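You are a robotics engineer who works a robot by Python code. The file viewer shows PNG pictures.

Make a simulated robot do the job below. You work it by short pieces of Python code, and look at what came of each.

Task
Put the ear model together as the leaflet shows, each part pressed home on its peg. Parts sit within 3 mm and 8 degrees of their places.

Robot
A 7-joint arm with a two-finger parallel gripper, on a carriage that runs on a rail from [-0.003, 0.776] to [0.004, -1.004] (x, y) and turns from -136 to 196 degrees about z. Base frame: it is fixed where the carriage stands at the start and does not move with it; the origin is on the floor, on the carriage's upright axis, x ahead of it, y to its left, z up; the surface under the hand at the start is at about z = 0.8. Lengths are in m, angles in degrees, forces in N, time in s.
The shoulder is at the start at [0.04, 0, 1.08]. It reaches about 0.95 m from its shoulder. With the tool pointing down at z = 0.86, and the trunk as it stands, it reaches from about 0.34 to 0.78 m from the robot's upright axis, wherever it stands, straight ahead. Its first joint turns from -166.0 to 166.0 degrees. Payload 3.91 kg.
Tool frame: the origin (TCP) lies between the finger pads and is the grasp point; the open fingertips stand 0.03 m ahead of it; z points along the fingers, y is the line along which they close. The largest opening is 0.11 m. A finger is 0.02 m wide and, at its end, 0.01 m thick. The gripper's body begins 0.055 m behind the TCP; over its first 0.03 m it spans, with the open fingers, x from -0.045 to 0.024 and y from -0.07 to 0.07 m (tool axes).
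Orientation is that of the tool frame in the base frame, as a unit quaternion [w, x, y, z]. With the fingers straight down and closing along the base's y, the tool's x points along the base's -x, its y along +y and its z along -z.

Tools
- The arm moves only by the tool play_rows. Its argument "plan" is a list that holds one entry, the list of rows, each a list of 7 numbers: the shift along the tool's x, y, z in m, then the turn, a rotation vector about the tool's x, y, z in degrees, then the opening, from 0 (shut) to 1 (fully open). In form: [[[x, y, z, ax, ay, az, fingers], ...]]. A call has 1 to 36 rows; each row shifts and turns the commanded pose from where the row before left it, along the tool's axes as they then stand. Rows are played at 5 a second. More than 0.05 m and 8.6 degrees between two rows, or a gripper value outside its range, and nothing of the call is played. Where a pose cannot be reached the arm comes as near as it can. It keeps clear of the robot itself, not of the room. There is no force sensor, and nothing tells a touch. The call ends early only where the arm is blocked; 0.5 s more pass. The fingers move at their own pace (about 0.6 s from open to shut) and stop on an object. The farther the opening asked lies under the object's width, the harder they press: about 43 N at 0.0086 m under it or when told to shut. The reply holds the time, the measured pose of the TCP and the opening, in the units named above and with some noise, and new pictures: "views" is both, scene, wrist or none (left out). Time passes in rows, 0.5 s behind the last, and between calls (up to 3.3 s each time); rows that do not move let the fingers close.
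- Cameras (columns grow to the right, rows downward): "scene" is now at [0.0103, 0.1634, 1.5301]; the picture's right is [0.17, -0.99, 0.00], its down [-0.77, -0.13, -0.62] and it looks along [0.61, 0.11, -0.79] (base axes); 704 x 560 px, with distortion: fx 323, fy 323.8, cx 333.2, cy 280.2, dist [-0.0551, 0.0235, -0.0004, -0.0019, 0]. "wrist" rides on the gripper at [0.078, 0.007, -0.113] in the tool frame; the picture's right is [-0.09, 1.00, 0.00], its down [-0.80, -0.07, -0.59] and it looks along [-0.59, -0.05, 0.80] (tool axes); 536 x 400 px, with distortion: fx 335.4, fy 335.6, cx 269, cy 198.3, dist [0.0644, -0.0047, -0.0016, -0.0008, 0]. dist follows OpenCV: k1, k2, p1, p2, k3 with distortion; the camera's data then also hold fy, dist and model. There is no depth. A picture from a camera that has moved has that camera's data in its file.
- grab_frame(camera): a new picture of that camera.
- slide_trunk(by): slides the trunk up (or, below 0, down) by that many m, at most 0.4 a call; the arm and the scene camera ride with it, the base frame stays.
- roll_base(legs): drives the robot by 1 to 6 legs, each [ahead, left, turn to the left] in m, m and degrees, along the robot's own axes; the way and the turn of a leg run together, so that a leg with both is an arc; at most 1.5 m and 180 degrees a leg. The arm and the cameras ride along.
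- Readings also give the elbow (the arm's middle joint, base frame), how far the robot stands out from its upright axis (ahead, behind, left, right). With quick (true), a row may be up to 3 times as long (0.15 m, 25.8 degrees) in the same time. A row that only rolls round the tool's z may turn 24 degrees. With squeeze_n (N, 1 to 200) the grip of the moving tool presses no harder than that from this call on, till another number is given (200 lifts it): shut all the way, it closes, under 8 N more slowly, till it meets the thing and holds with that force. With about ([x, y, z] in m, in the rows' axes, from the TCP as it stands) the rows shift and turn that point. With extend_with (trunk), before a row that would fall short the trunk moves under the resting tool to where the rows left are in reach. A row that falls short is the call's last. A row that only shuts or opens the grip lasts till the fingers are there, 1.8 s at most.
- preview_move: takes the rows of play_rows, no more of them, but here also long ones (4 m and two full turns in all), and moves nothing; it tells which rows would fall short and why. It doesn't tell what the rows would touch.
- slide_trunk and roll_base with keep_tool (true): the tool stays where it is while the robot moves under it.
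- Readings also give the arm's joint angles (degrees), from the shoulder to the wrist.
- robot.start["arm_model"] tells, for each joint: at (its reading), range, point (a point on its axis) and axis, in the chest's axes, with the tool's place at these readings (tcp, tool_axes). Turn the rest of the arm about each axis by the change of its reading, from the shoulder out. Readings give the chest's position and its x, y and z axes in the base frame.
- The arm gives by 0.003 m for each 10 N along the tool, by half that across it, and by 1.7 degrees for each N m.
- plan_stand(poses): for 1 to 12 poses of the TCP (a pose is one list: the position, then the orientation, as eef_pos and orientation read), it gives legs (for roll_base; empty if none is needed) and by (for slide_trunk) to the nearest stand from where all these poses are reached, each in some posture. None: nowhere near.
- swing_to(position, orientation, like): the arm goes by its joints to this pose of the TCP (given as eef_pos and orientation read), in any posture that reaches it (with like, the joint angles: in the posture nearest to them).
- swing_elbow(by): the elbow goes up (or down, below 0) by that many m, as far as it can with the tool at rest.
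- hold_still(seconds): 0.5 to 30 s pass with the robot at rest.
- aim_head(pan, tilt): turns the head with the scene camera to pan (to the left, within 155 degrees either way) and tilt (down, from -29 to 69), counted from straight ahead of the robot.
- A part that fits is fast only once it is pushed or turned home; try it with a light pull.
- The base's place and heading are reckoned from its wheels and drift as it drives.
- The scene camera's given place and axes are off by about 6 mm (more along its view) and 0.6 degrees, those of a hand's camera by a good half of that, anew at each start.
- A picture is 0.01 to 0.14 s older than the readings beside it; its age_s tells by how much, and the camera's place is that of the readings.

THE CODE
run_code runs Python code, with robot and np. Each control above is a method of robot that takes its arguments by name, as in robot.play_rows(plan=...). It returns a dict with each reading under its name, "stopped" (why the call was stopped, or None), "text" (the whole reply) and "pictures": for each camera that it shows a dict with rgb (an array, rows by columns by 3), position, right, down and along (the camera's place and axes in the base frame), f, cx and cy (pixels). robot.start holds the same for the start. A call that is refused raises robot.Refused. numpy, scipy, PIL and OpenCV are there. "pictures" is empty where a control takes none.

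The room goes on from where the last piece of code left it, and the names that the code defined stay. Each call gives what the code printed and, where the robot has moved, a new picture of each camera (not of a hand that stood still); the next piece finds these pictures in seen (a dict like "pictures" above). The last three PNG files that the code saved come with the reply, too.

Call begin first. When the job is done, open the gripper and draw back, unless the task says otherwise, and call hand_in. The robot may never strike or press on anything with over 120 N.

Request:
begin()

```text
The code runs in /workdir/runs/start0.
t: 0.0
eef_pos: [0.4886, 0.1994, 1.0552]
orientation: [0.0, 0.0, 1.0, 0.0]
gripper_width: 0.1101
joint angles: [-25.6, 20.4, -1.9, 102.4, 0.8, 57.2, 23.4]
elbow: [0.1918, 0.0684, 1.4228]
trunk travel left (down, up): [-0.525, 0.065]
robot x, y, heading: [-0.0009, 0.0004, -0.1]
stands out: [0.543, 0.209, 0.986, 1.215]
chest position: [0.0003, 0.0002, 1.0796]
chest axes: [[1.0, 0.0, 0.0], [0.0, 1.0, 0.0], [0.0, 0.0, 1.0]]
head pan, tilt: [9.8, 51.8]
at 0 s; pictures: scene, wrist
```

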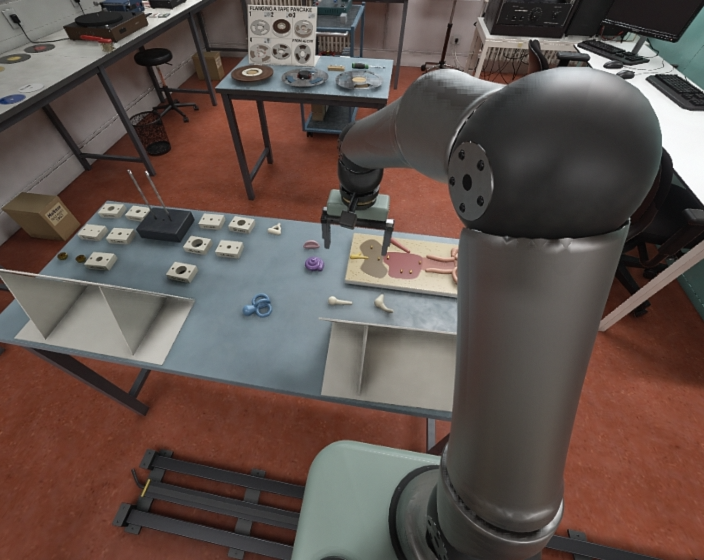

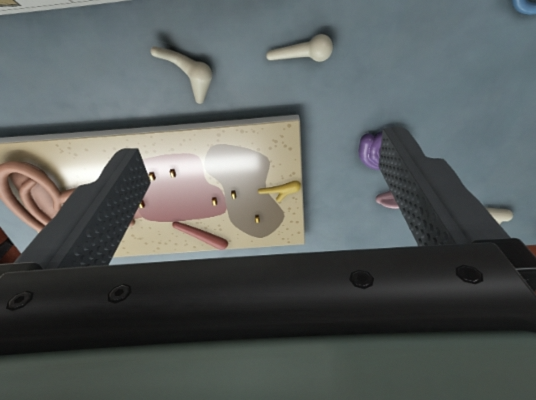

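```python
import numpy as np, cv2, json
from PIL import Image
s=robot.start
for k,v in s.items():
    if k!='pictures': print(k, v)
for c,p in s['pictures'].items():
    print(c,{k:v for k,v in p.items() if k!='rgb'})
Image.fromarray(s['pictures']['scene']['rgb']).crop((200,180,480,380)).resize((1400,1000),Image.LANCZOS).save('a.png')
```

```text
stopped None
text t: 0.0
eef_pos: [0.4886, 0.1994, 1.0552]
orientation: [0.0, 0.0, 1.0, 0.0]
gripper_width: 0.1101
joint angles: [-25.6, 20.4, -1.9, 102.4, 0.8, 57.2, 23.4]
elbow: [0.1918, 0.0684, 1.4228]
trunk travel left (down, up): [-0.525, 0.065]
robot x, y, heading: [-0.0009, 0.0004, -0.1]
stands out: [0.543, 0.209, 0.986, 1.215]
chest position: [0.0003, 0.0002, 1.0796]
chest axes: [[1.0, 0.0, 0.0], [0.0, 1.0, 0.0], [0.0, 0.0, 1.0]]
head pan, tilt: [9.8, 51.8]
t 0.0
eef_pos [0.4886, 0.1994, 1.0552]
orientation [0.0, 0.0, 1.0, 0.0]
gripper_width 0.1101
joint angles [-25.6, 20.4, -1.9, 102.4, 0.8, 57.2, 23.4]
elbow [0.1918, 0.0684, 1.4228]
trunk travel left (down, up) [-0.525, 0.065]
robot x, y, heading [-0.0009, 0.0004, -0.1]
stands out [0.543, 0.209, 0.986, 1.215]
chest position [0.0003, 0.0002, 1.0796]
chest axes [[1.0, 0.0, 0.0], [0.0, 1.0, 0.0], [0.0, 0.0, 1.0]]
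head pan, tilt [9.8, 51.8]
arm_model {'at': [-25.61, 20.36, -1.88, 102.41, 0.81, 57.22, 23.4], 'range': [[-164.0, 164.0], [-84.0, 118.0], [-147.0, 147.0], [2.0, 147.0], [-164.0, 164.0], [-115.0, 115.0], [-172.0, 172.0]], 'point': [[0.04, 0.0, -0.16], [0.04, 0.0, 0.0], [0.0758, 0.0171, 0.1069], [0.1917, 0.0713, 0.3431], [0.2992, 0.1184, 0.3126], [0.4881, 0.2003, 0.1801], [0.4881, 0.2003, 0.1101]], 'axis': [[0.0, 0.0, -1.0], [-0.4322, 0.9018, 0.0], [0.3138, 0.1504, 0.9375], [-0.4042, 0.9146, -0.0114], [0.7716, 0.3343, -0.5411], [-0.3973, 0.9177, 0.0004], [0.0001, 0.0005, -1.0]], 'slides': [False, False, False, False, False, False, False], 'tcp': [0.4881, 0.2004, -0.0249], 'tool_axes': [[-1.0, -0.0001, -0.0001], [-0.0001, 1.0, 0.0005], [0.0001, 0.0005, -1.0]]}
scene {'position': array([0.0103, 0.1634, 1.5301]), 'right': array([ 0.17  , -0.9854,  0.    ]), 'down': array([-0.7745, -0.1336, -0.6182]), 'along': array([ 0.6092,  0.1051, -0.786 ]), 'f': 323.0, 'cx': 333.2, 'cy': 280.2, 'fy': 323.8, 'dist': array([-0.0551,  0.0235, -0.0004, -0.0019,  0.    ]), 'model': 'radial', 'age_s': 0.015}
wrist {'position': array([0.4086, 0.2076, 1.1678]), 'right': array([ 8.830e-02,  9.961e-01, -5.000e-04]), 'down': array([ 0.8008, -0.0707,  0.5948]), 'along': array([ 0.5924, -0.0529, -0.8039]), 'f': 335.4, 'cx': 269.0, 'cy': 198.3, 'fy': 335.6, 'dist': array([ 0.0644, -0.0047, -0.0016, -0.0008,  0.    ]), 'model': 'radial', 'age_s': 0.037}
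at 0 s; pictures: a.png
```

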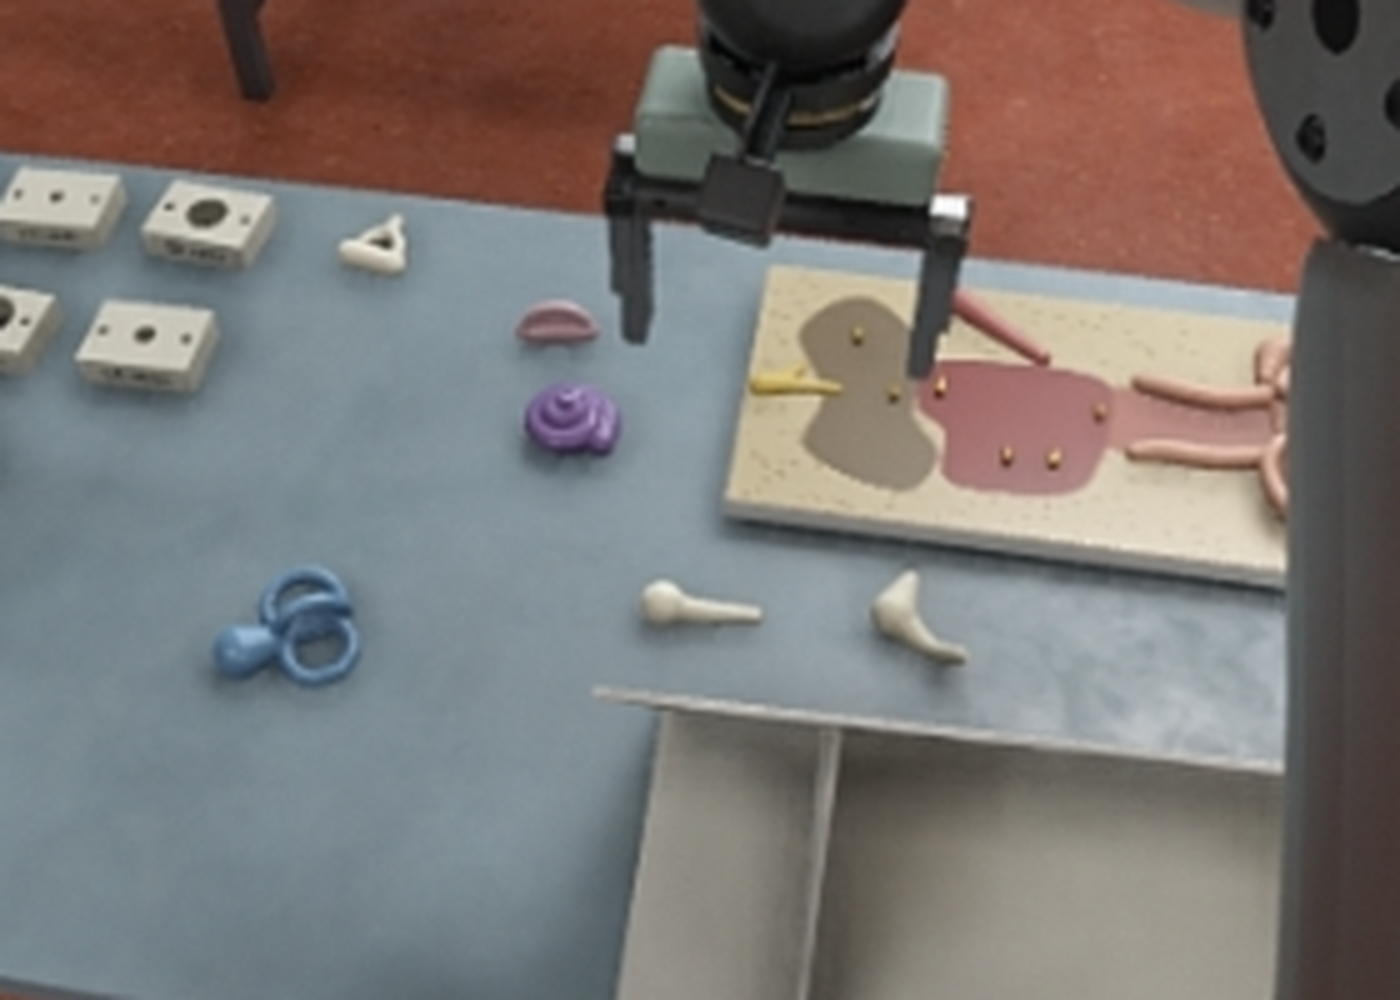

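```python
from scipy.spatial.transform import Rotation as Rot
def q2R(q): return Rot.from_quat([q[1],q[2],q[3],q[0]]).as_matrix()
def R2q(R):
    x,y,z,w=Rot.from_matrix(R).as_quat(); return [float(w),float(x),float(y),float(z)]
def Kof(p): return np.array([[p['f'],0,p['cx']],[0,p.get('fy',p['f']),p['cy']],[0,0,1.]])
def Rcam(p): return np.array([p['right'],p['down'],p['along']]).T
def ray(p,uv):
    n=cv2.undistortPoints(np.array(uv,float).reshape(-1,1,2),Kof(p),np.array(p['dist'],float)).reshape(-1,2)
    d=np.c_[n,np.ones(len(n))]@Rcam(p).T
    return d/np.linalg.norm(d,axis=1,keepdims=True)
def onz(p,uv,z):
    d=ray(p,uv); o=np.array(p['position']); t=(z-o[2])/d[:,2]
    return o+d*t[:,None]
def proj(p,X):
    X=np.array(X,float).reshape(-1,3); Xc=(X-np.array(p['position']))@Rcam(p)
    uv,_=cv2.projectPoints(Xc,np.zeros(3),np.zeros(3),Kof(p),np.array(p['dist'],float))
    return uv.reshape(-1,2)
def tri(obs):
    A=np.zeros((3,3));b=np.zeros(3)
    for p,uv in obs:
        d=ray(p,[uv])[0];o=np.array(p['position']);M=np.eye(3)-np.outer(d,d);A+=M;b+=M@o
    X=np.linalg.solve(A,b)
    return X,[np.round(proj(p,X)[0]-uv,1) for p,uv in obs]
np.set_printoptions(precision=4,suppress=True,linewidth=150)
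sc=s['pictures']['scene'];wr=s['pictures']['wrist']
def f(u,v): return (200+u/5-0.4,180+v/5-0.4)
for n,uv,w in [('malleus head',f(662,600),(321,47)),('incus',f(897,605),(200,73)),('peg canal',f(895,392),(234,193)),('peg coch',f(857,335),(258,218)),('corner',f(727,497),(299,114)),('corner2',f(770,267),(304,244))]:
    print(n,tri([(sc,uv),(wr,w)]))
for n,uv in [('stapes',(275,229)),('drum',(311,245)),('cochlea',(314,264)),('canals',(258,306)),('easel base near L',(322,397)),('easel base far L',(333,322))]:
    print(n,onz(sc,[uv],0.805))
print(onz(wr,[(0,10),(100,2)],0.8))
for z in (0.85,0.9,0.95,1.0): print(z,onz(sc,[(319,318),(456,334)],z))
```

```text
malleus head (array([0.4875, 0.2489, 0.8314]), [array([0., 0.]), array([ 0.1, -0. ])])
incus (array([0.501 , 0.1299, 0.8348]), [array([-1.2,  0.4]), array([-2.9,  1.8])])
peg canal (array([0.6354, 0.1436, 0.849 ]), [array([-1.1,  0.8]), array([-2.1,  2.4])])
peg coch (array([0.6701, 0.1688, 0.8556]), [array([-0.9,  0.7]), array([-1.7,  2.1])])
corner (array([0.537 , 0.2237, 0.8623]), [array([-0.4, -0. ]), array([-1.1,  0.2])])
corner2 (array([0.677 , 0.2216, 0.896 ]), [array([-0.6,  0.3]), array([-1.3,  0.9])])
stapes [[0.7493 0.4839 0.805 ]]
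drum [[0.6981 0.3524 0.805 ]]
cochlea [[0.6228 0.327  0.805 ]]
canals [[0.4509 0.4449 0.805 ]]
easel base near L [[0.2413 0.2285 0.805 ]]
easel base far L [[0.4365 0.2374 0.805 ]]
[[ 0.4416 -0.0462  0.8   ]
 [ 0.4404  0.0471  0.8   ]]
0.85 [[ 0.4154  0.2686  0.85  ]
 [ 0.4264 -0.0631  0.85  ]]
0.9 [[ 0.3856  0.2609  0.9   ]
 [ 0.3958 -0.0464  0.9   ]]
0.95 [[ 0.3559  0.2532  0.95  ]
 [ 0.3652 -0.0298  0.95  ]]
1.0 [[ 0.3261  0.2454  1.    ]
 [ 0.3346 -0.0131  1.    ]]
at 0 s; pictures: none, as the robot has not moved
```

```python
R0=np.diag([-1.,1,-1])
def Rz(a): return Rot.from_euler('z',a,degrees=True).as_matrix()
def Rd(psi,tilt=0,roll=0): return Rz(psi)@R0@Rot.from_euler('y',tilt,degrees=True).as_matrix()@Rot.from_euler('x',roll,degrees=True).as_matrix()
class S: pass
st=S(); st.p=np.array(s['eef_pos']); st.R=q2R(s['orientation']); st.g=1.0; st.last=s
LOG=[]
def rows_to(p0,R0_,p1,R1,g,step=0.04,astep=8.0,nmin=1,rv=None):
    if rv is None: rv=Rot.from_matrix(R0_.T@R1).as_rotvec()
    n=max(nmin,int(np.ceil(np.linalg.norm(p1-p0)/step-1e-9)),int(np.ceil(np.degrees(np.linalg.norm(rv))/astep-1e-9)))
    rows=[];R=R0_.copy();dR=Rot.from_rotvec(rv/n).as_matrix()
    for i in range(n):
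        d=R.T@((p1-p0)/n)
        rows.append([float(x) for x in d]+[float(x) for x in np.degrees(rv/n)]+[float(g)])
        R=R@dR
    return rows
def report(r):
    p=np.array(r['eef_pos']);R=q2R(r['orientation'])
    e=np.degrees(Rot.from_matrix(R@st.R.T).as_rotvec())
    print('t',r['t'],'pos',p,'err mm',np.round((p-st.p)*1000,1),'rot err',np.round(e,2),'w',r['gripper_width'],'j',r['joint angles'],'stopped',r['stopped'])
def play(rows,views='none',**kw):
    r=None
    for i in range(0,len(rows),36):
        last=i+36>=len(rows)
        a=dict(plan=[rows[i:i+36]],**kw)
        if last and views!='none': a['views']=views
        r=robot.play_rows(**a)
        st.last=r
        if r['stopped']:
            print('STOPPED',r['text']); break
    return r
def go(p=None,R=None,g=None,step=0.04,astep=8.0,views='none',hold=0,nmin=1,rv=None,quiet=False,**kw):
    p=st.p.copy() if p is None else np.array(p,float)
    R=st.R.copy() if R is None else R
    g=st.g if g is None else g
    rows=rows_to(st.p,st.R,p,R,g,step,astep,nmin,rv)+[[0,0,0,0,0,0,float(g)]]*hold
    r=play(rows,views,**kw)
    st.p,st.R,st.g=p,R,g
    if not quiet or r['stopped']: report(r)
    if r['stopped']:
        st.p=np.array(r['eef_pos']);st.R=q2R(r['orientation'])
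        raise RuntimeError('stopped')
    return r
PICS={}
def snap(name,cam='wrist'):
    r=robot.grab_frame(camera=cam)
    p=dict(r['pictures'][cam]); 
    rr=r if 'eef_pos' in r else st.last
    p['tcp']=np.array(rr['eef_pos']);p['Rt']=q2R(rr['orientation']);p['cmd']=(st.p.copy(),st.R.copy());p['w']=rr['gripper_width']
    PICS[name]=p; return p
def show(p,fn,box=None,k=2):
    im=Image.fromarray(p['rgb'] if isinstance(p,dict) else p)
    if box: im=im.crop(box)
    im.resize((int(im.width*k),int(im.height*k)),Image.BICUBIC).save(fn)
go([0.52,0.10,1.07],Rd(90))
go([0.52,0.10,1.07],Rd(180),hold=2)
r=robot.grab_frame(camera='wrist');print(r.keys(),r['text'])
p=snap('leaf1');show(p,'a.png',k=2.5)
```

```text
t 2.9 pos [0.5199 0.0998 1.0701] err mm [-0.1 -0.2  0.1] rot err [0.16 0.32 0.08] w 0.1101 j [-2.4, 19.8, 11.5, 101.1, -4.2, 59.8, -74.8] stopped None
t 5.8 pos [0.5189 0.1011 1.0689] err mm [-1.1  1.1 -1.1] rot err [0.   0.11 0.11] w 0.1101 j [10.8, 21.4, 28.3, 101.4, -11.5, 60.3, -158.5] stopped None
dict_keys(['stopped', 'text', 'taken', 'pictures']) taken
at 6 s; pictures: scene, wrist, a.png
```

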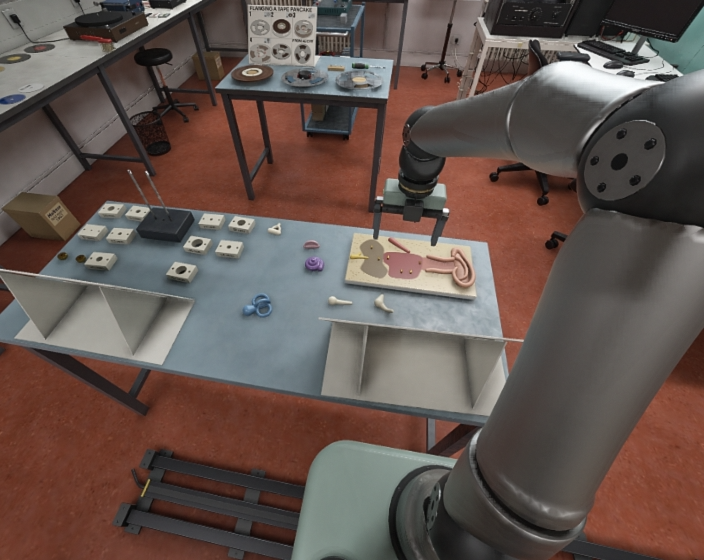

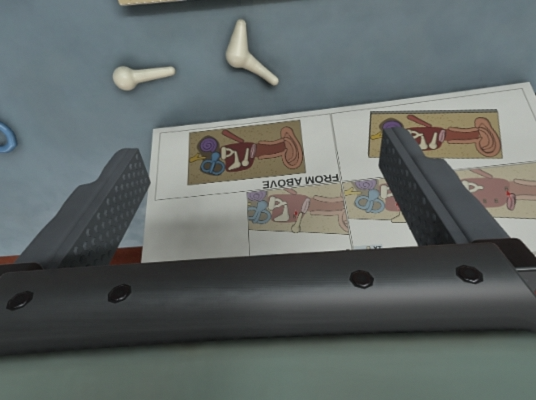

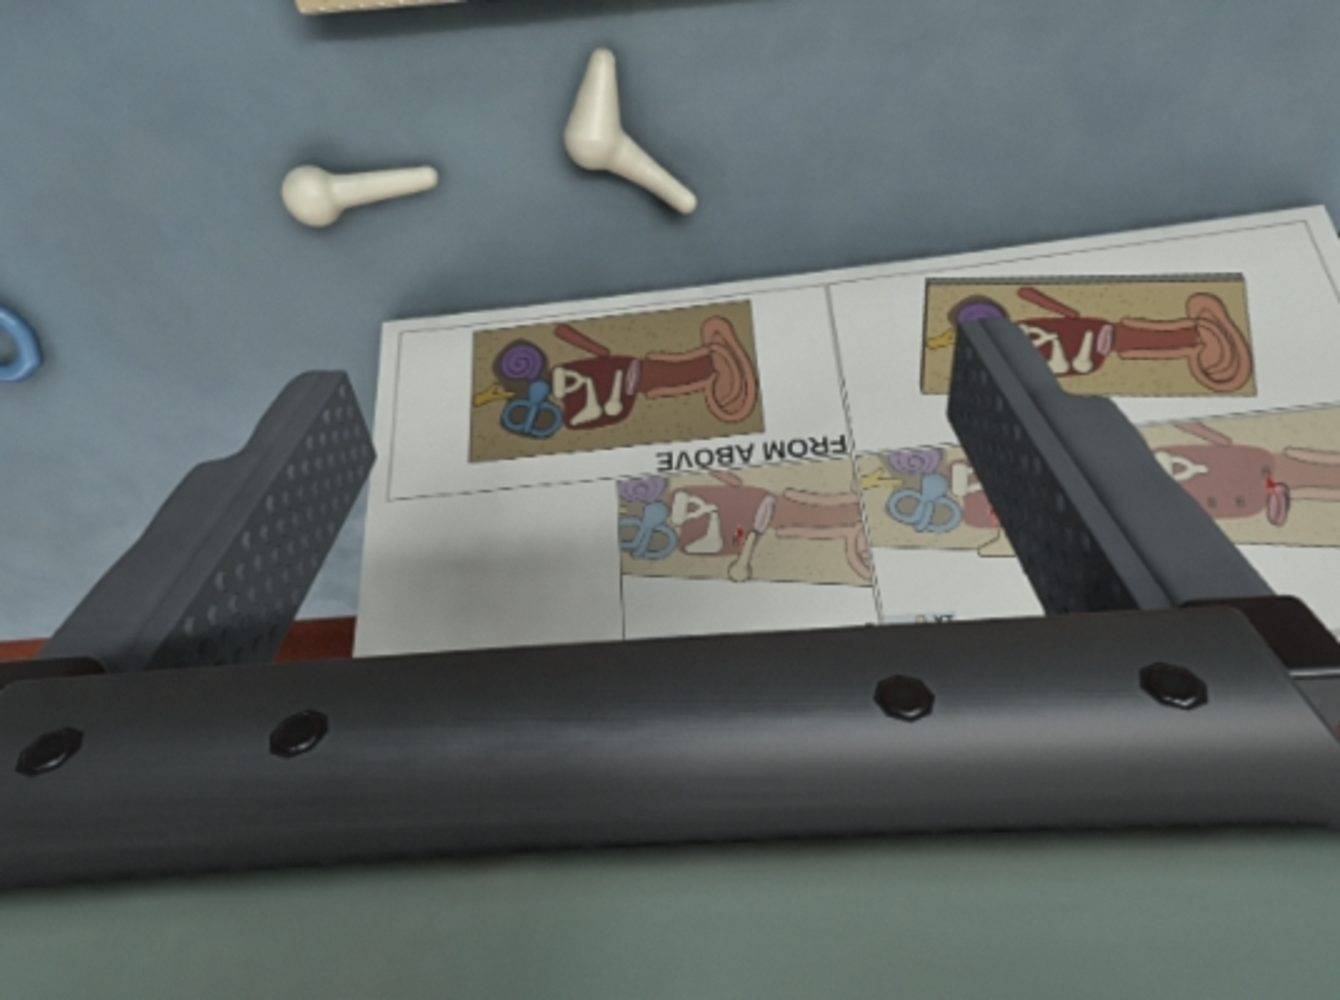

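```python
go([0.50,0.10,1.07],Rd(180,-28),hold=2)
p=snap('leaf2');show(p['rgb'][::-1,::-1],'a.png',k=2.5)
```

```text
t 7.1 pos [0.4996 0.1    1.0704] err mm [-0.4  0.   0.4] rot err [0.03 0.13 0.11] w 0.1101 j [9.2, 33.9, 28.5, 86.6, -6.8, 90.1, -159.7] stopped None
at 7 s; pictures: scene, wrist, a.png
```

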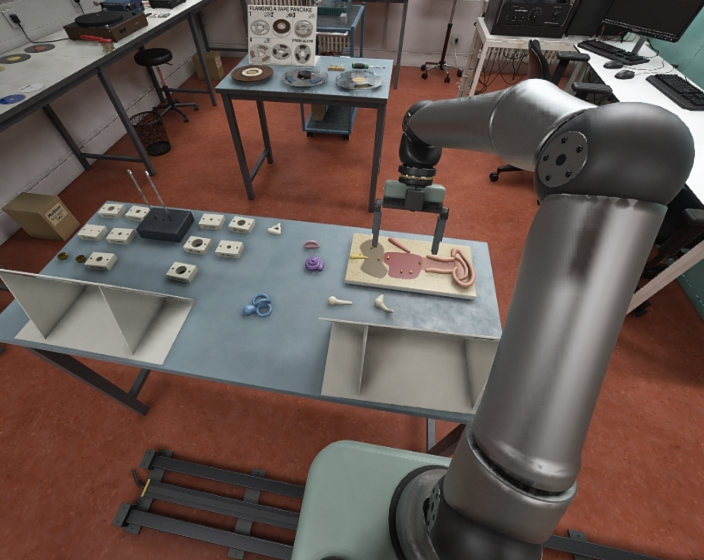

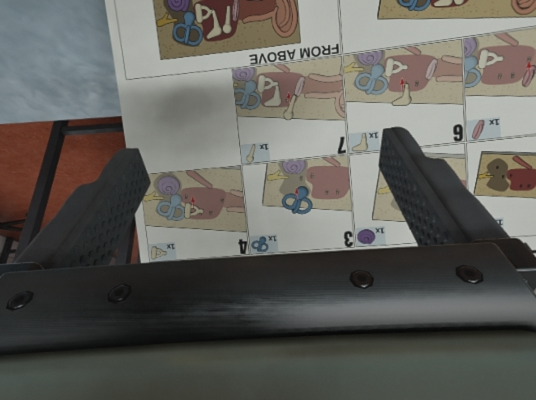

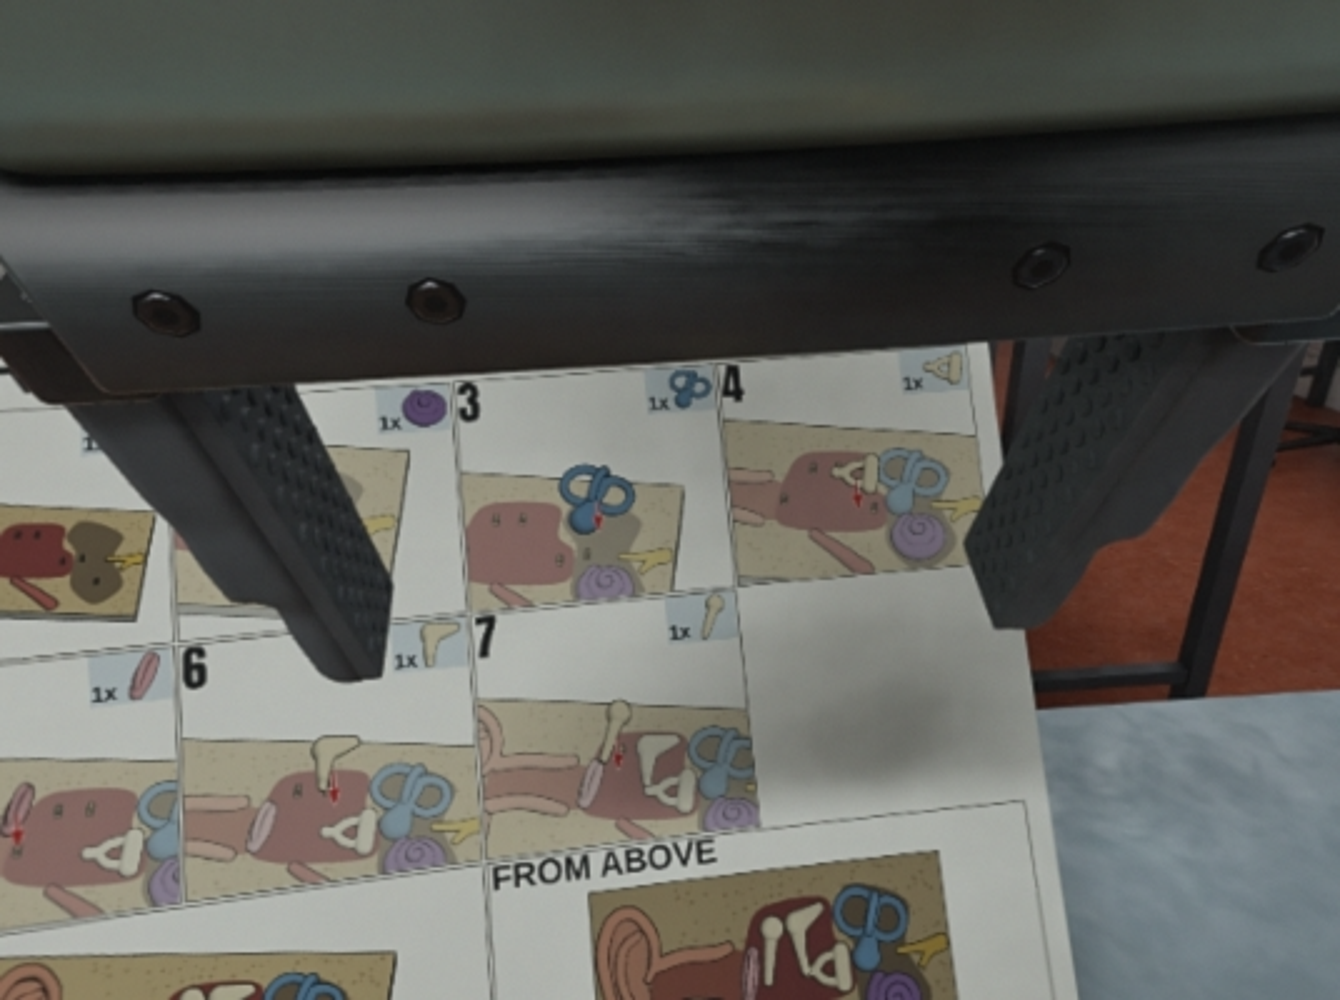

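```python
go([0.51,0.04,1.09],Rd(180,-42),hold=2)
p=snap('leaf3');show(p['rgb'][::-1,::-1][130:],'a.png',k=2.5)
go([0.50,0.0,1.07],Rd(180,-28),hold=2)
p=snap('leaf4');show(p['rgb'][::-1,::-1][130:],'b.png',k=2.5)
```

```text
t 8.3 pos [0.5101 0.042  1.091 ] err mm [0.1 2.  1. ] rot err [-0.11 -0.27  0.04] w 0.1101 j [12.3, 40.5, 26.7, 76.1, -7.4, 108.1, -164.6] stopped None
t 9.1 pos [0.4987 0.0015 1.0687] err mm [-1.3  1.5 -1.3] rot err [ 0.22  0.24 -0.06] w 0.1101 j [17.7, 31.9, 25.2, 88.9, -9.3, 90.1, -170.3] stopped None
at 9 s; pictures: scene, wrist, a.png, b.png
```

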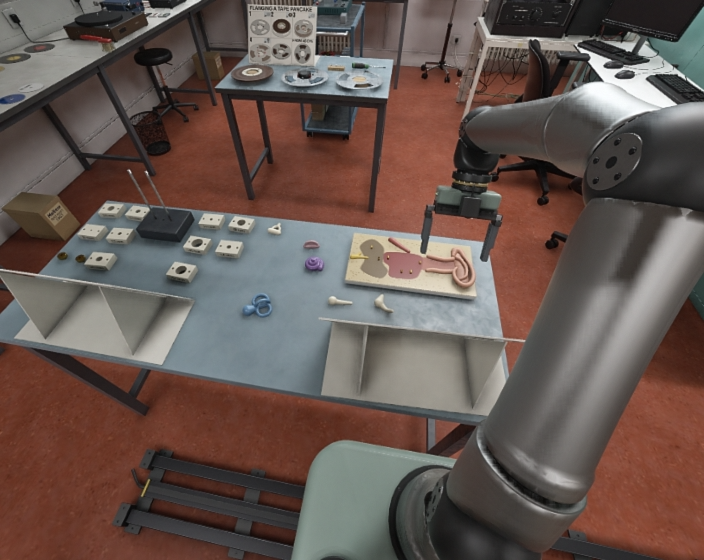

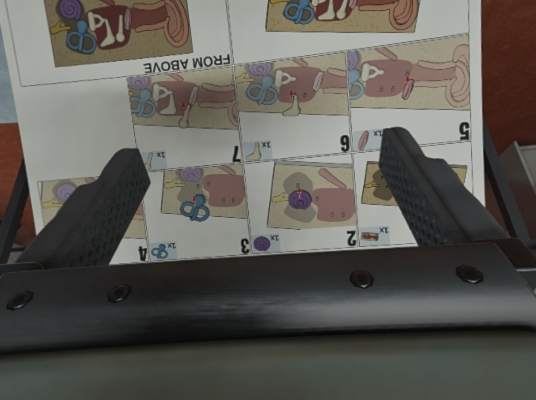

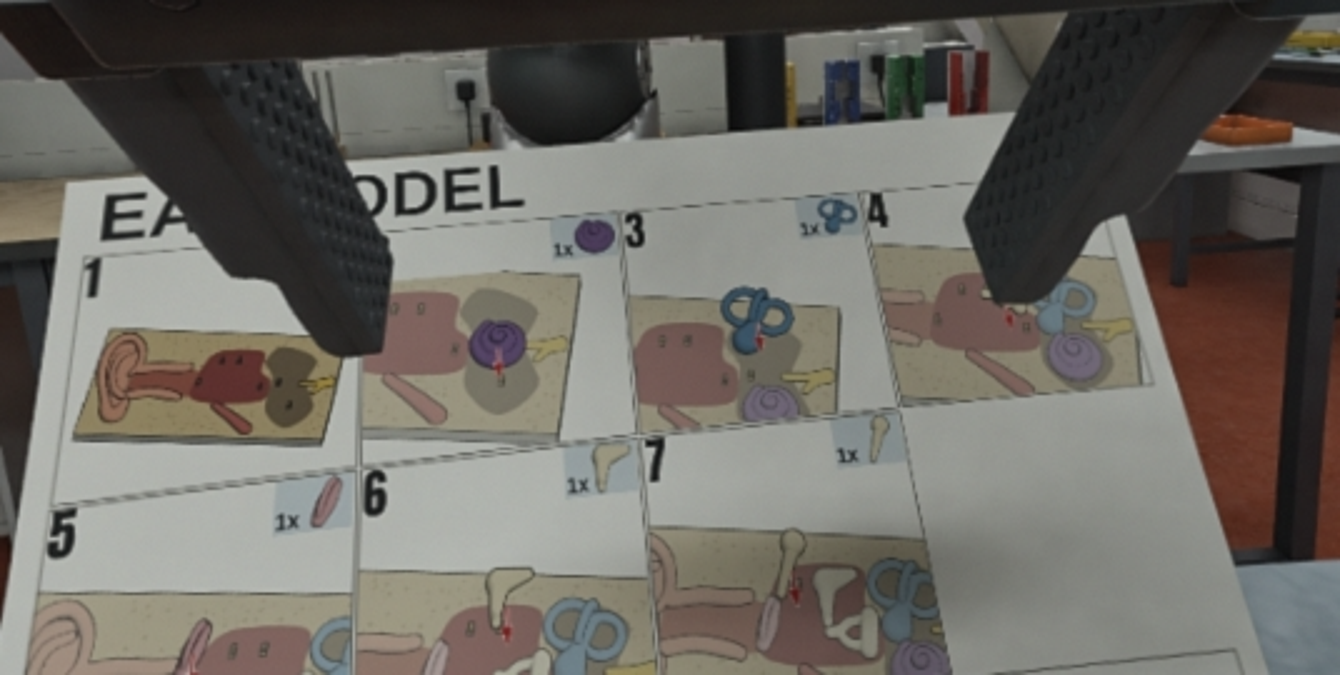

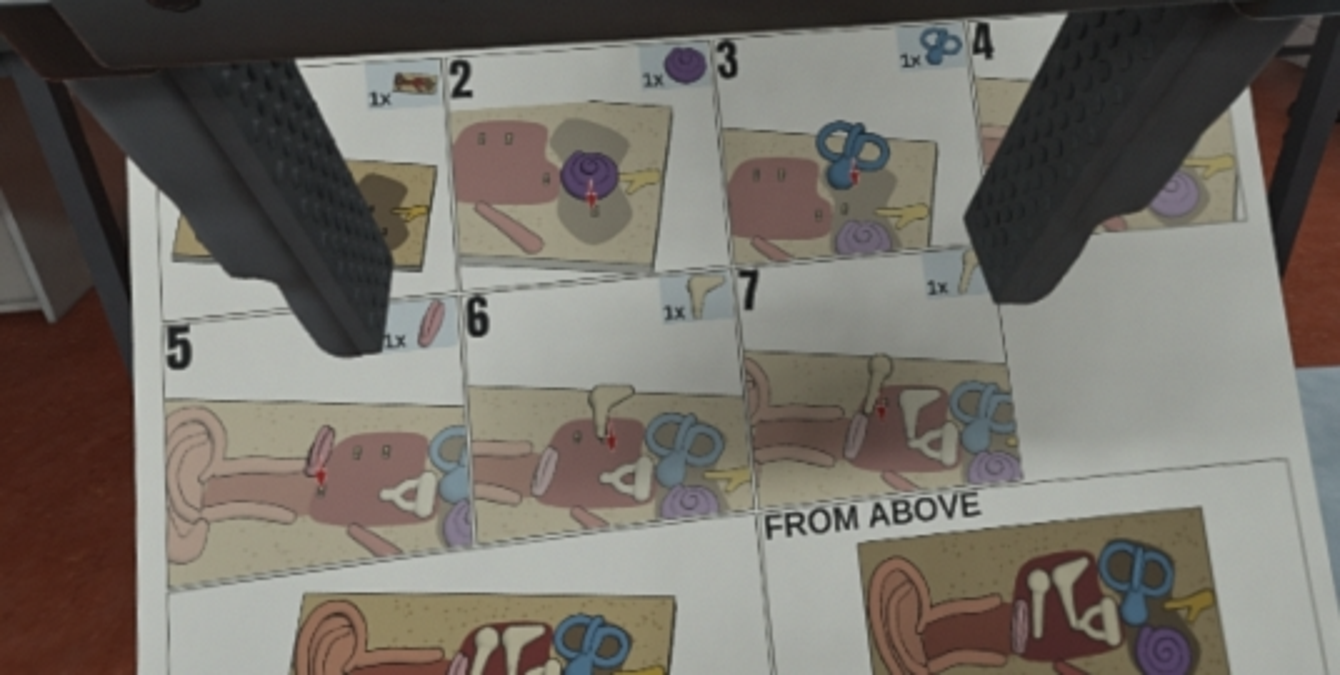

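```python
P=PICS
a=tri([(P['leaf1'],(342,182)),(P['leaf2'],(341.3,54.1)),(P['leaf4'],(232.5,64.9))]);print(a)
b=tri([(P['leaf2'],(353.3,246.9)),(P['leaf3'],(287.3,184.5)),(P['leaf4'],(251,253.3))]);print(b)
def rr(u,v,off=130): return (535.5-u/2.5,399.5-(v/2.5+off))
c=tri([(P['leaf1'],(388/2.5,499/2.5)),(P['leaf2'],rr(1024,800,0)),(P['leaf3'],rr(1238,650)),(P['leaf4'],rr(1285,459))]);print(c)
d=tri([(P['leaf1'],(383/2.5,322/2.5)),(sc,(333,322))]);print(d)
n=np.cross(b[0]-a[0],c[0]-a[0]);n/=np.linalg.norm(n);print(n)
LN,LP=n,a[0]
def onplane(p,uv,n,P0):
    d=ray(p,uv);o=np.array(p['position']);t=((P0-o)@n)/(d@n);return o+d*t[:,None]
print(onplane(P['leaf1'],np.array([(383,322),(1322,205),(472,331),(750,300),(764,432),(470,463)])/2.5,LN,LP))
print(onplane(P['leaf3'],[rr(66,182),rr(1010,113)],LN,LP))
```

```text
(array([0.3979, 0.0355, 0.8904]), [array([-0.7, -1.2]), array([0. , 1.3]), array([0.7, 0.3])])
(array([0.308 , 0.033 , 1.0399]), [array([-0. , -0.5]), array([-0.3,  0.6]), array([ 0.3, -0.2])])
(array([0.3896, 0.2363, 0.8878]), [array([-0.8, -0.7]), array([-0.5, -0.2]), array([2.3, 1.7]), array([-0.2, -0.4])])
(array([0.4353, 0.2409, 0.8101]), [array([3.8, 0.3]), array([-1.4, -0.8])])
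[-0.8561 -0.0419 -0.5151]
[[ 0.436   0.2451  0.81  ]
 [ 0.4536 -0.1689  0.8144]
 [ 0.4325  0.2018  0.8193]
 [ 0.4378  0.072   0.821 ]
 [ 0.4033  0.0713  0.8785]
 [ 0.3976  0.1998  0.8776]]
[[ 0.3021 -0.1805  1.0672]
 [ 0.2842  0.2066  1.0654]]
at 9 s; pictures: none, as the robot has not moved
```

```python
go([0.53,0.14,1.02],Rd(180,-42))
go([0.46,0.14,0.928],Rd(180,-42),step=0.025,hold=3)
def snapavg(name,n=4,cam='wrist'):
    ps=[snap(name,cam) for i in range(n)]
    p=ps[-1]; p['rgbf']=np.mean([q['rgb'].astype(np.float32) for q in ps],0)
    p['rgb']=np.clip(p['rgbf']+0.5,0,255).astype(np.uint8)
    for k in ('position','right','down','along'): p[k]=np.mean([q[k] for q in ps],0)
    PICS[name]=p;return p
p=snapavg('leaf5');show(p['rgb'][::-1,::-1][220:,100:436],'a.png',k=4)
```

```text
t 10.4 pos [0.528  0.1414 1.0216] err mm [-2.   1.4  1.6] rot err [-0.15  0.09 -0.07] w 0.1101 j [2.3, 50.2, 27.1, 70.5, -5.3, 102.9, -155.8] stopped None
t 12.0 pos [0.4601 0.141  0.9276] err mm [ 0.1  1.  -0.4] rot err [-0.04  0.09 -0.11] w 0.1101 j [3.6, 49.3, 26.2, 90.5, -5.4, 83.9, -155.9] stopped None
at 12 s; pictures: scene, wrist, a.png
```

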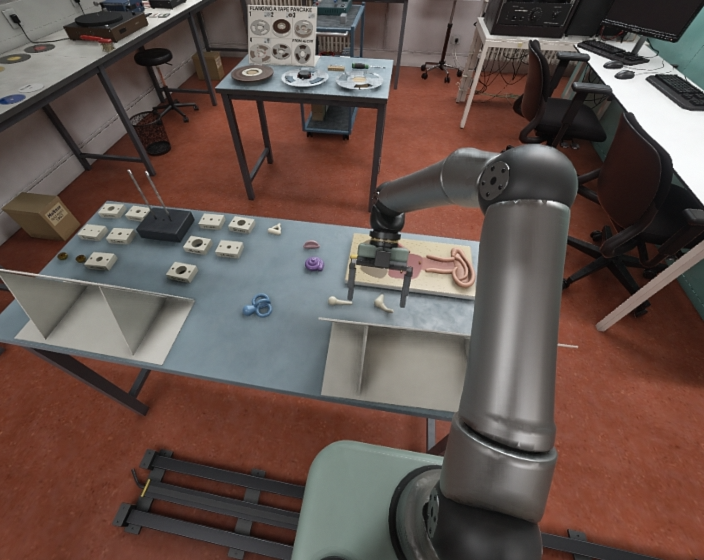

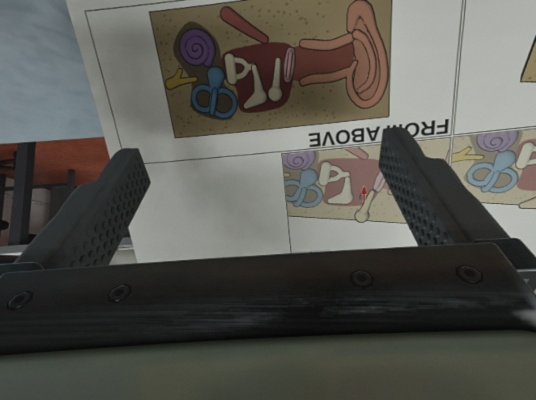

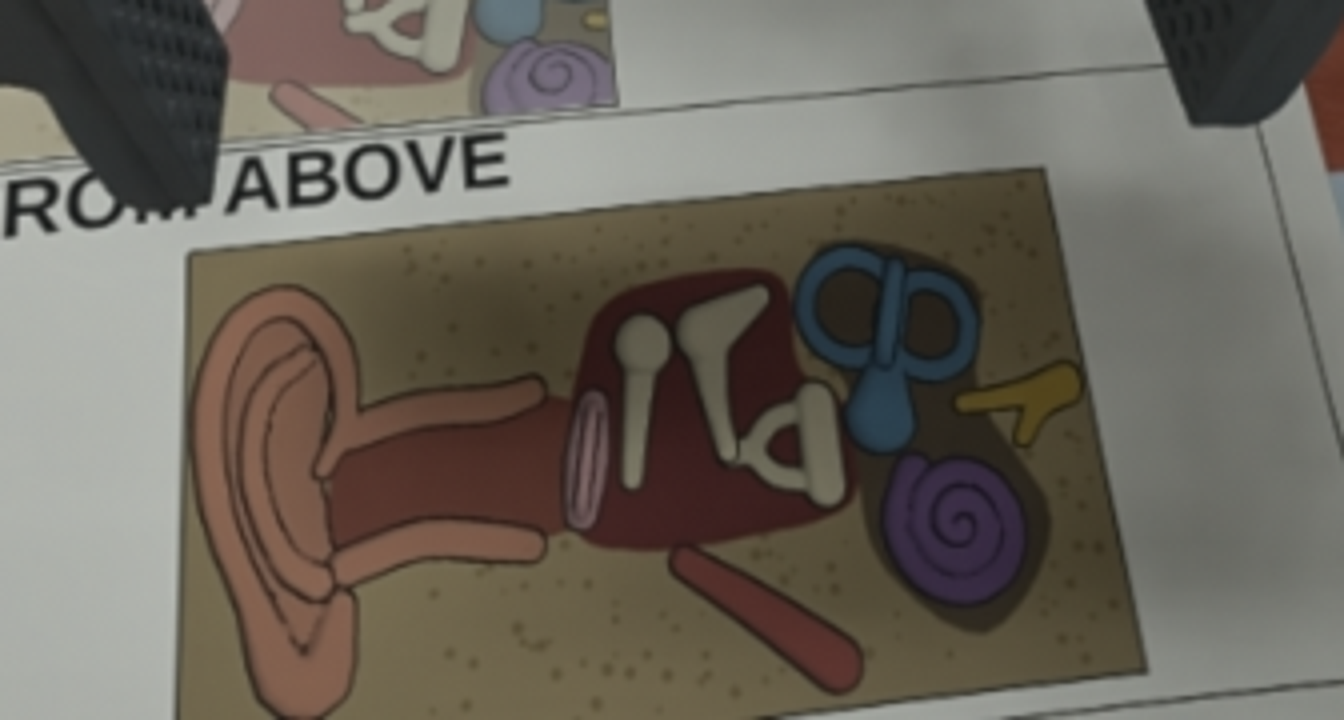

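```python
names=[]
for i,(x,y,z) in enumerate([(0.468,0.14,0.911),(0.468,0.155,0.910),(0.470,0.168,0.907),(0.469,0.125,0.909)]):
    go([x,y,z],step=0.02,hold=3)
    snapavg('top%d'%i,3);names.append('top%d'%i)
show(P['top0']['rgb'][:200,100:436],'a.png',k=4)
```

```text
t 12.9 pos [0.4677 0.1416 0.9102] err mm [-0.3  1.6 -0.8] rot err [-0.04  0.09 -0.11] w 0.1101 j [3.1, 51.8, 25.7, 88.6, -6.2, 83.4, -156.0] stopped None
t 13.8 pos [0.4675 0.1552 0.9112] err mm [-0.5  0.2  1.2] rot err [-0.04  0.09 -0.11] w 0.1101 j [1.9, 52.4, 26.2, 87.7, -5.8, 83.5, -154.8] stopped None
t 14.7 pos [0.4702 0.1695 0.9061] err mm [ 0.2  1.5 -0.9] rot err [-0.11 -0.06  0.04] w 0.1101 j [0.7, 53.4, 26.4, 86.2, -5.5, 83.8, -153.8] stopped None
t 16.0 pos [0.4678 0.1259 0.908 ] err mm [-1.2  0.9 -1. ] rot err [-0.11 -0.06  0.04] w 0.1101 j [4.8, 51.7, 25.8, 89.4, -7.2, 83.2, -157.1] stopped None
at 16 s; pictures: scene, wrist, a.png
```

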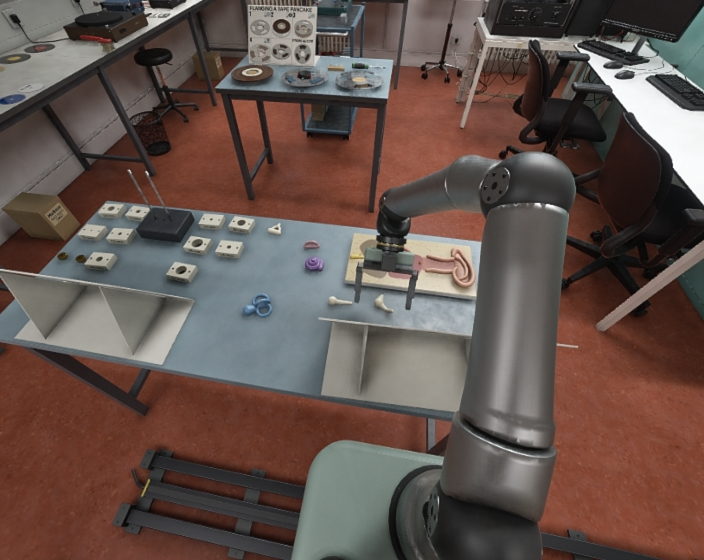

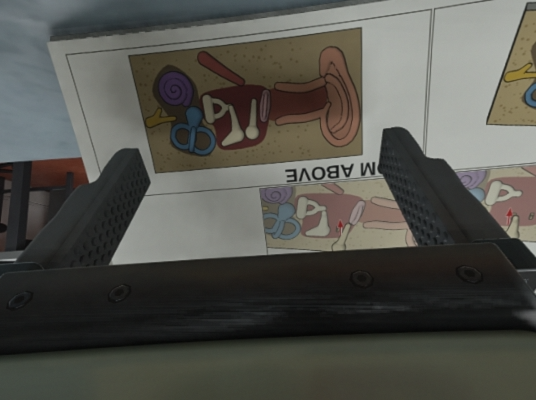

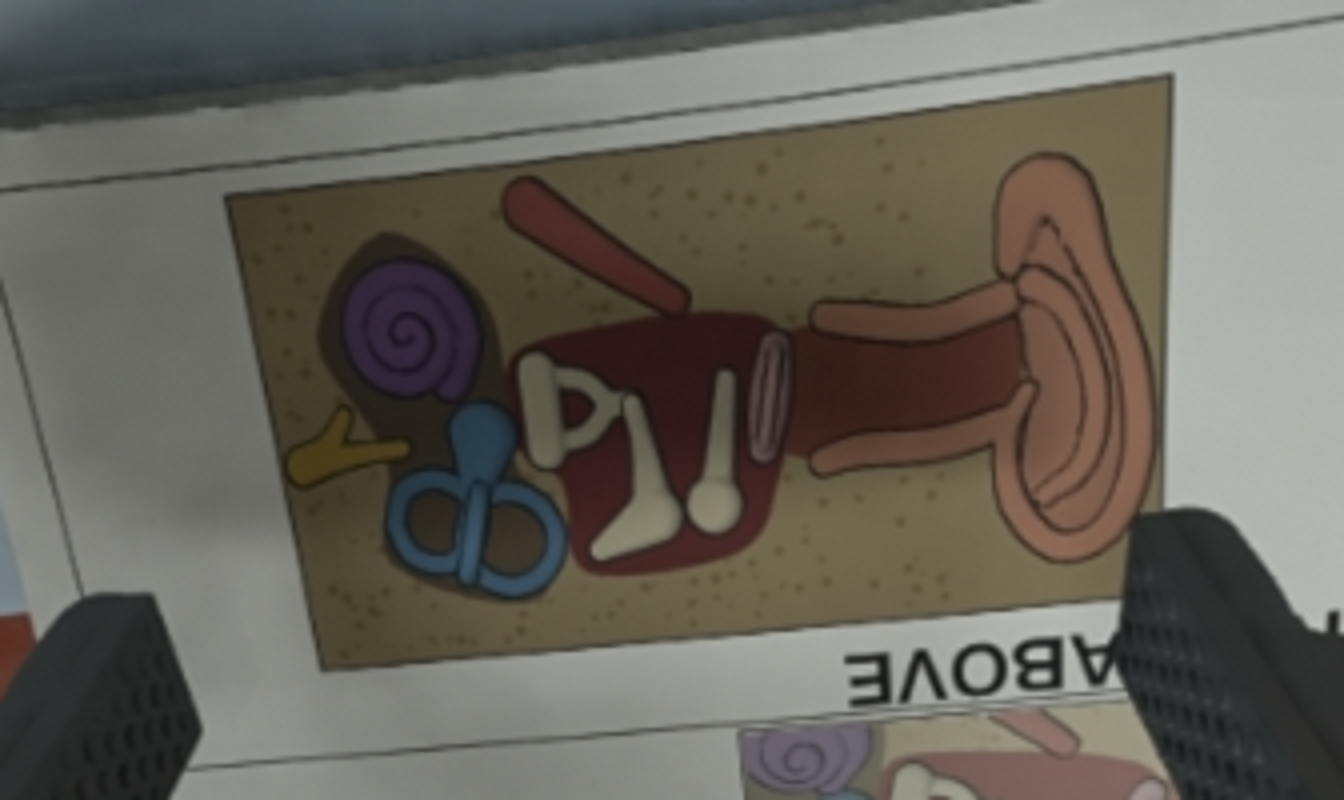

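```python
r=robot.preview_move(plan=[rows_to(st.p,st.R,np.array([0.48,-0.04,0.912]),Rd(172,-42),1.0)]);print(r['text'])
go([0.48,-0.04,0.912],Rd(172,-42),step=0.03,hold=3)
p=snapavg('fin',3);show(p['rgb'][::-1,::-1][200:,100:436],'a.png',k=4)
go([0.44,-0.04,0.982],step=0.03,hold=3)
p=snapavg('s56',3);show(p['rgb'][::-1,::-1][130:],'b.png',k=2.8)
go([0.435,0.06,0.982],step=0.03,hold=3)
p=snapavg('s67',3);show(p['rgb'][::-1,::-1][130:],'c.png',k=2.8)
```

```text
every row is in reach
t 17.9 pos [ 0.482  -0.0386  0.9114] err mm [ 2.   1.4 -0.6] rot err [ 0.16 -0.2  -0.17] w 0.1101 j [23.4, 51.3, 26.2, 89.5, -13.7, 85.7, -164.2] stopped None
t 19.2 pos [ 0.44   -0.0399  0.9814] err mm [ 0.   0.1 -0.6] rot err [-0.03  0.07 -0.09] w 0.1101 j [27.1, 40.1, 28.7, 98.3, -10.9, 88.2, -164.8] stopped None
t 20.7 pos [0.4357 0.0595 0.9805] err mm [ 0.7 -0.5 -1.5] rot err [-0.02  0.18 -0.09] w 0.1101 j [19.2, 40.4, 32.5, 99.7, -5.7, 85.3, -155.3] stopped None
at 21 s; pictures: scene, wrist, a.png, b.png, c.png
```

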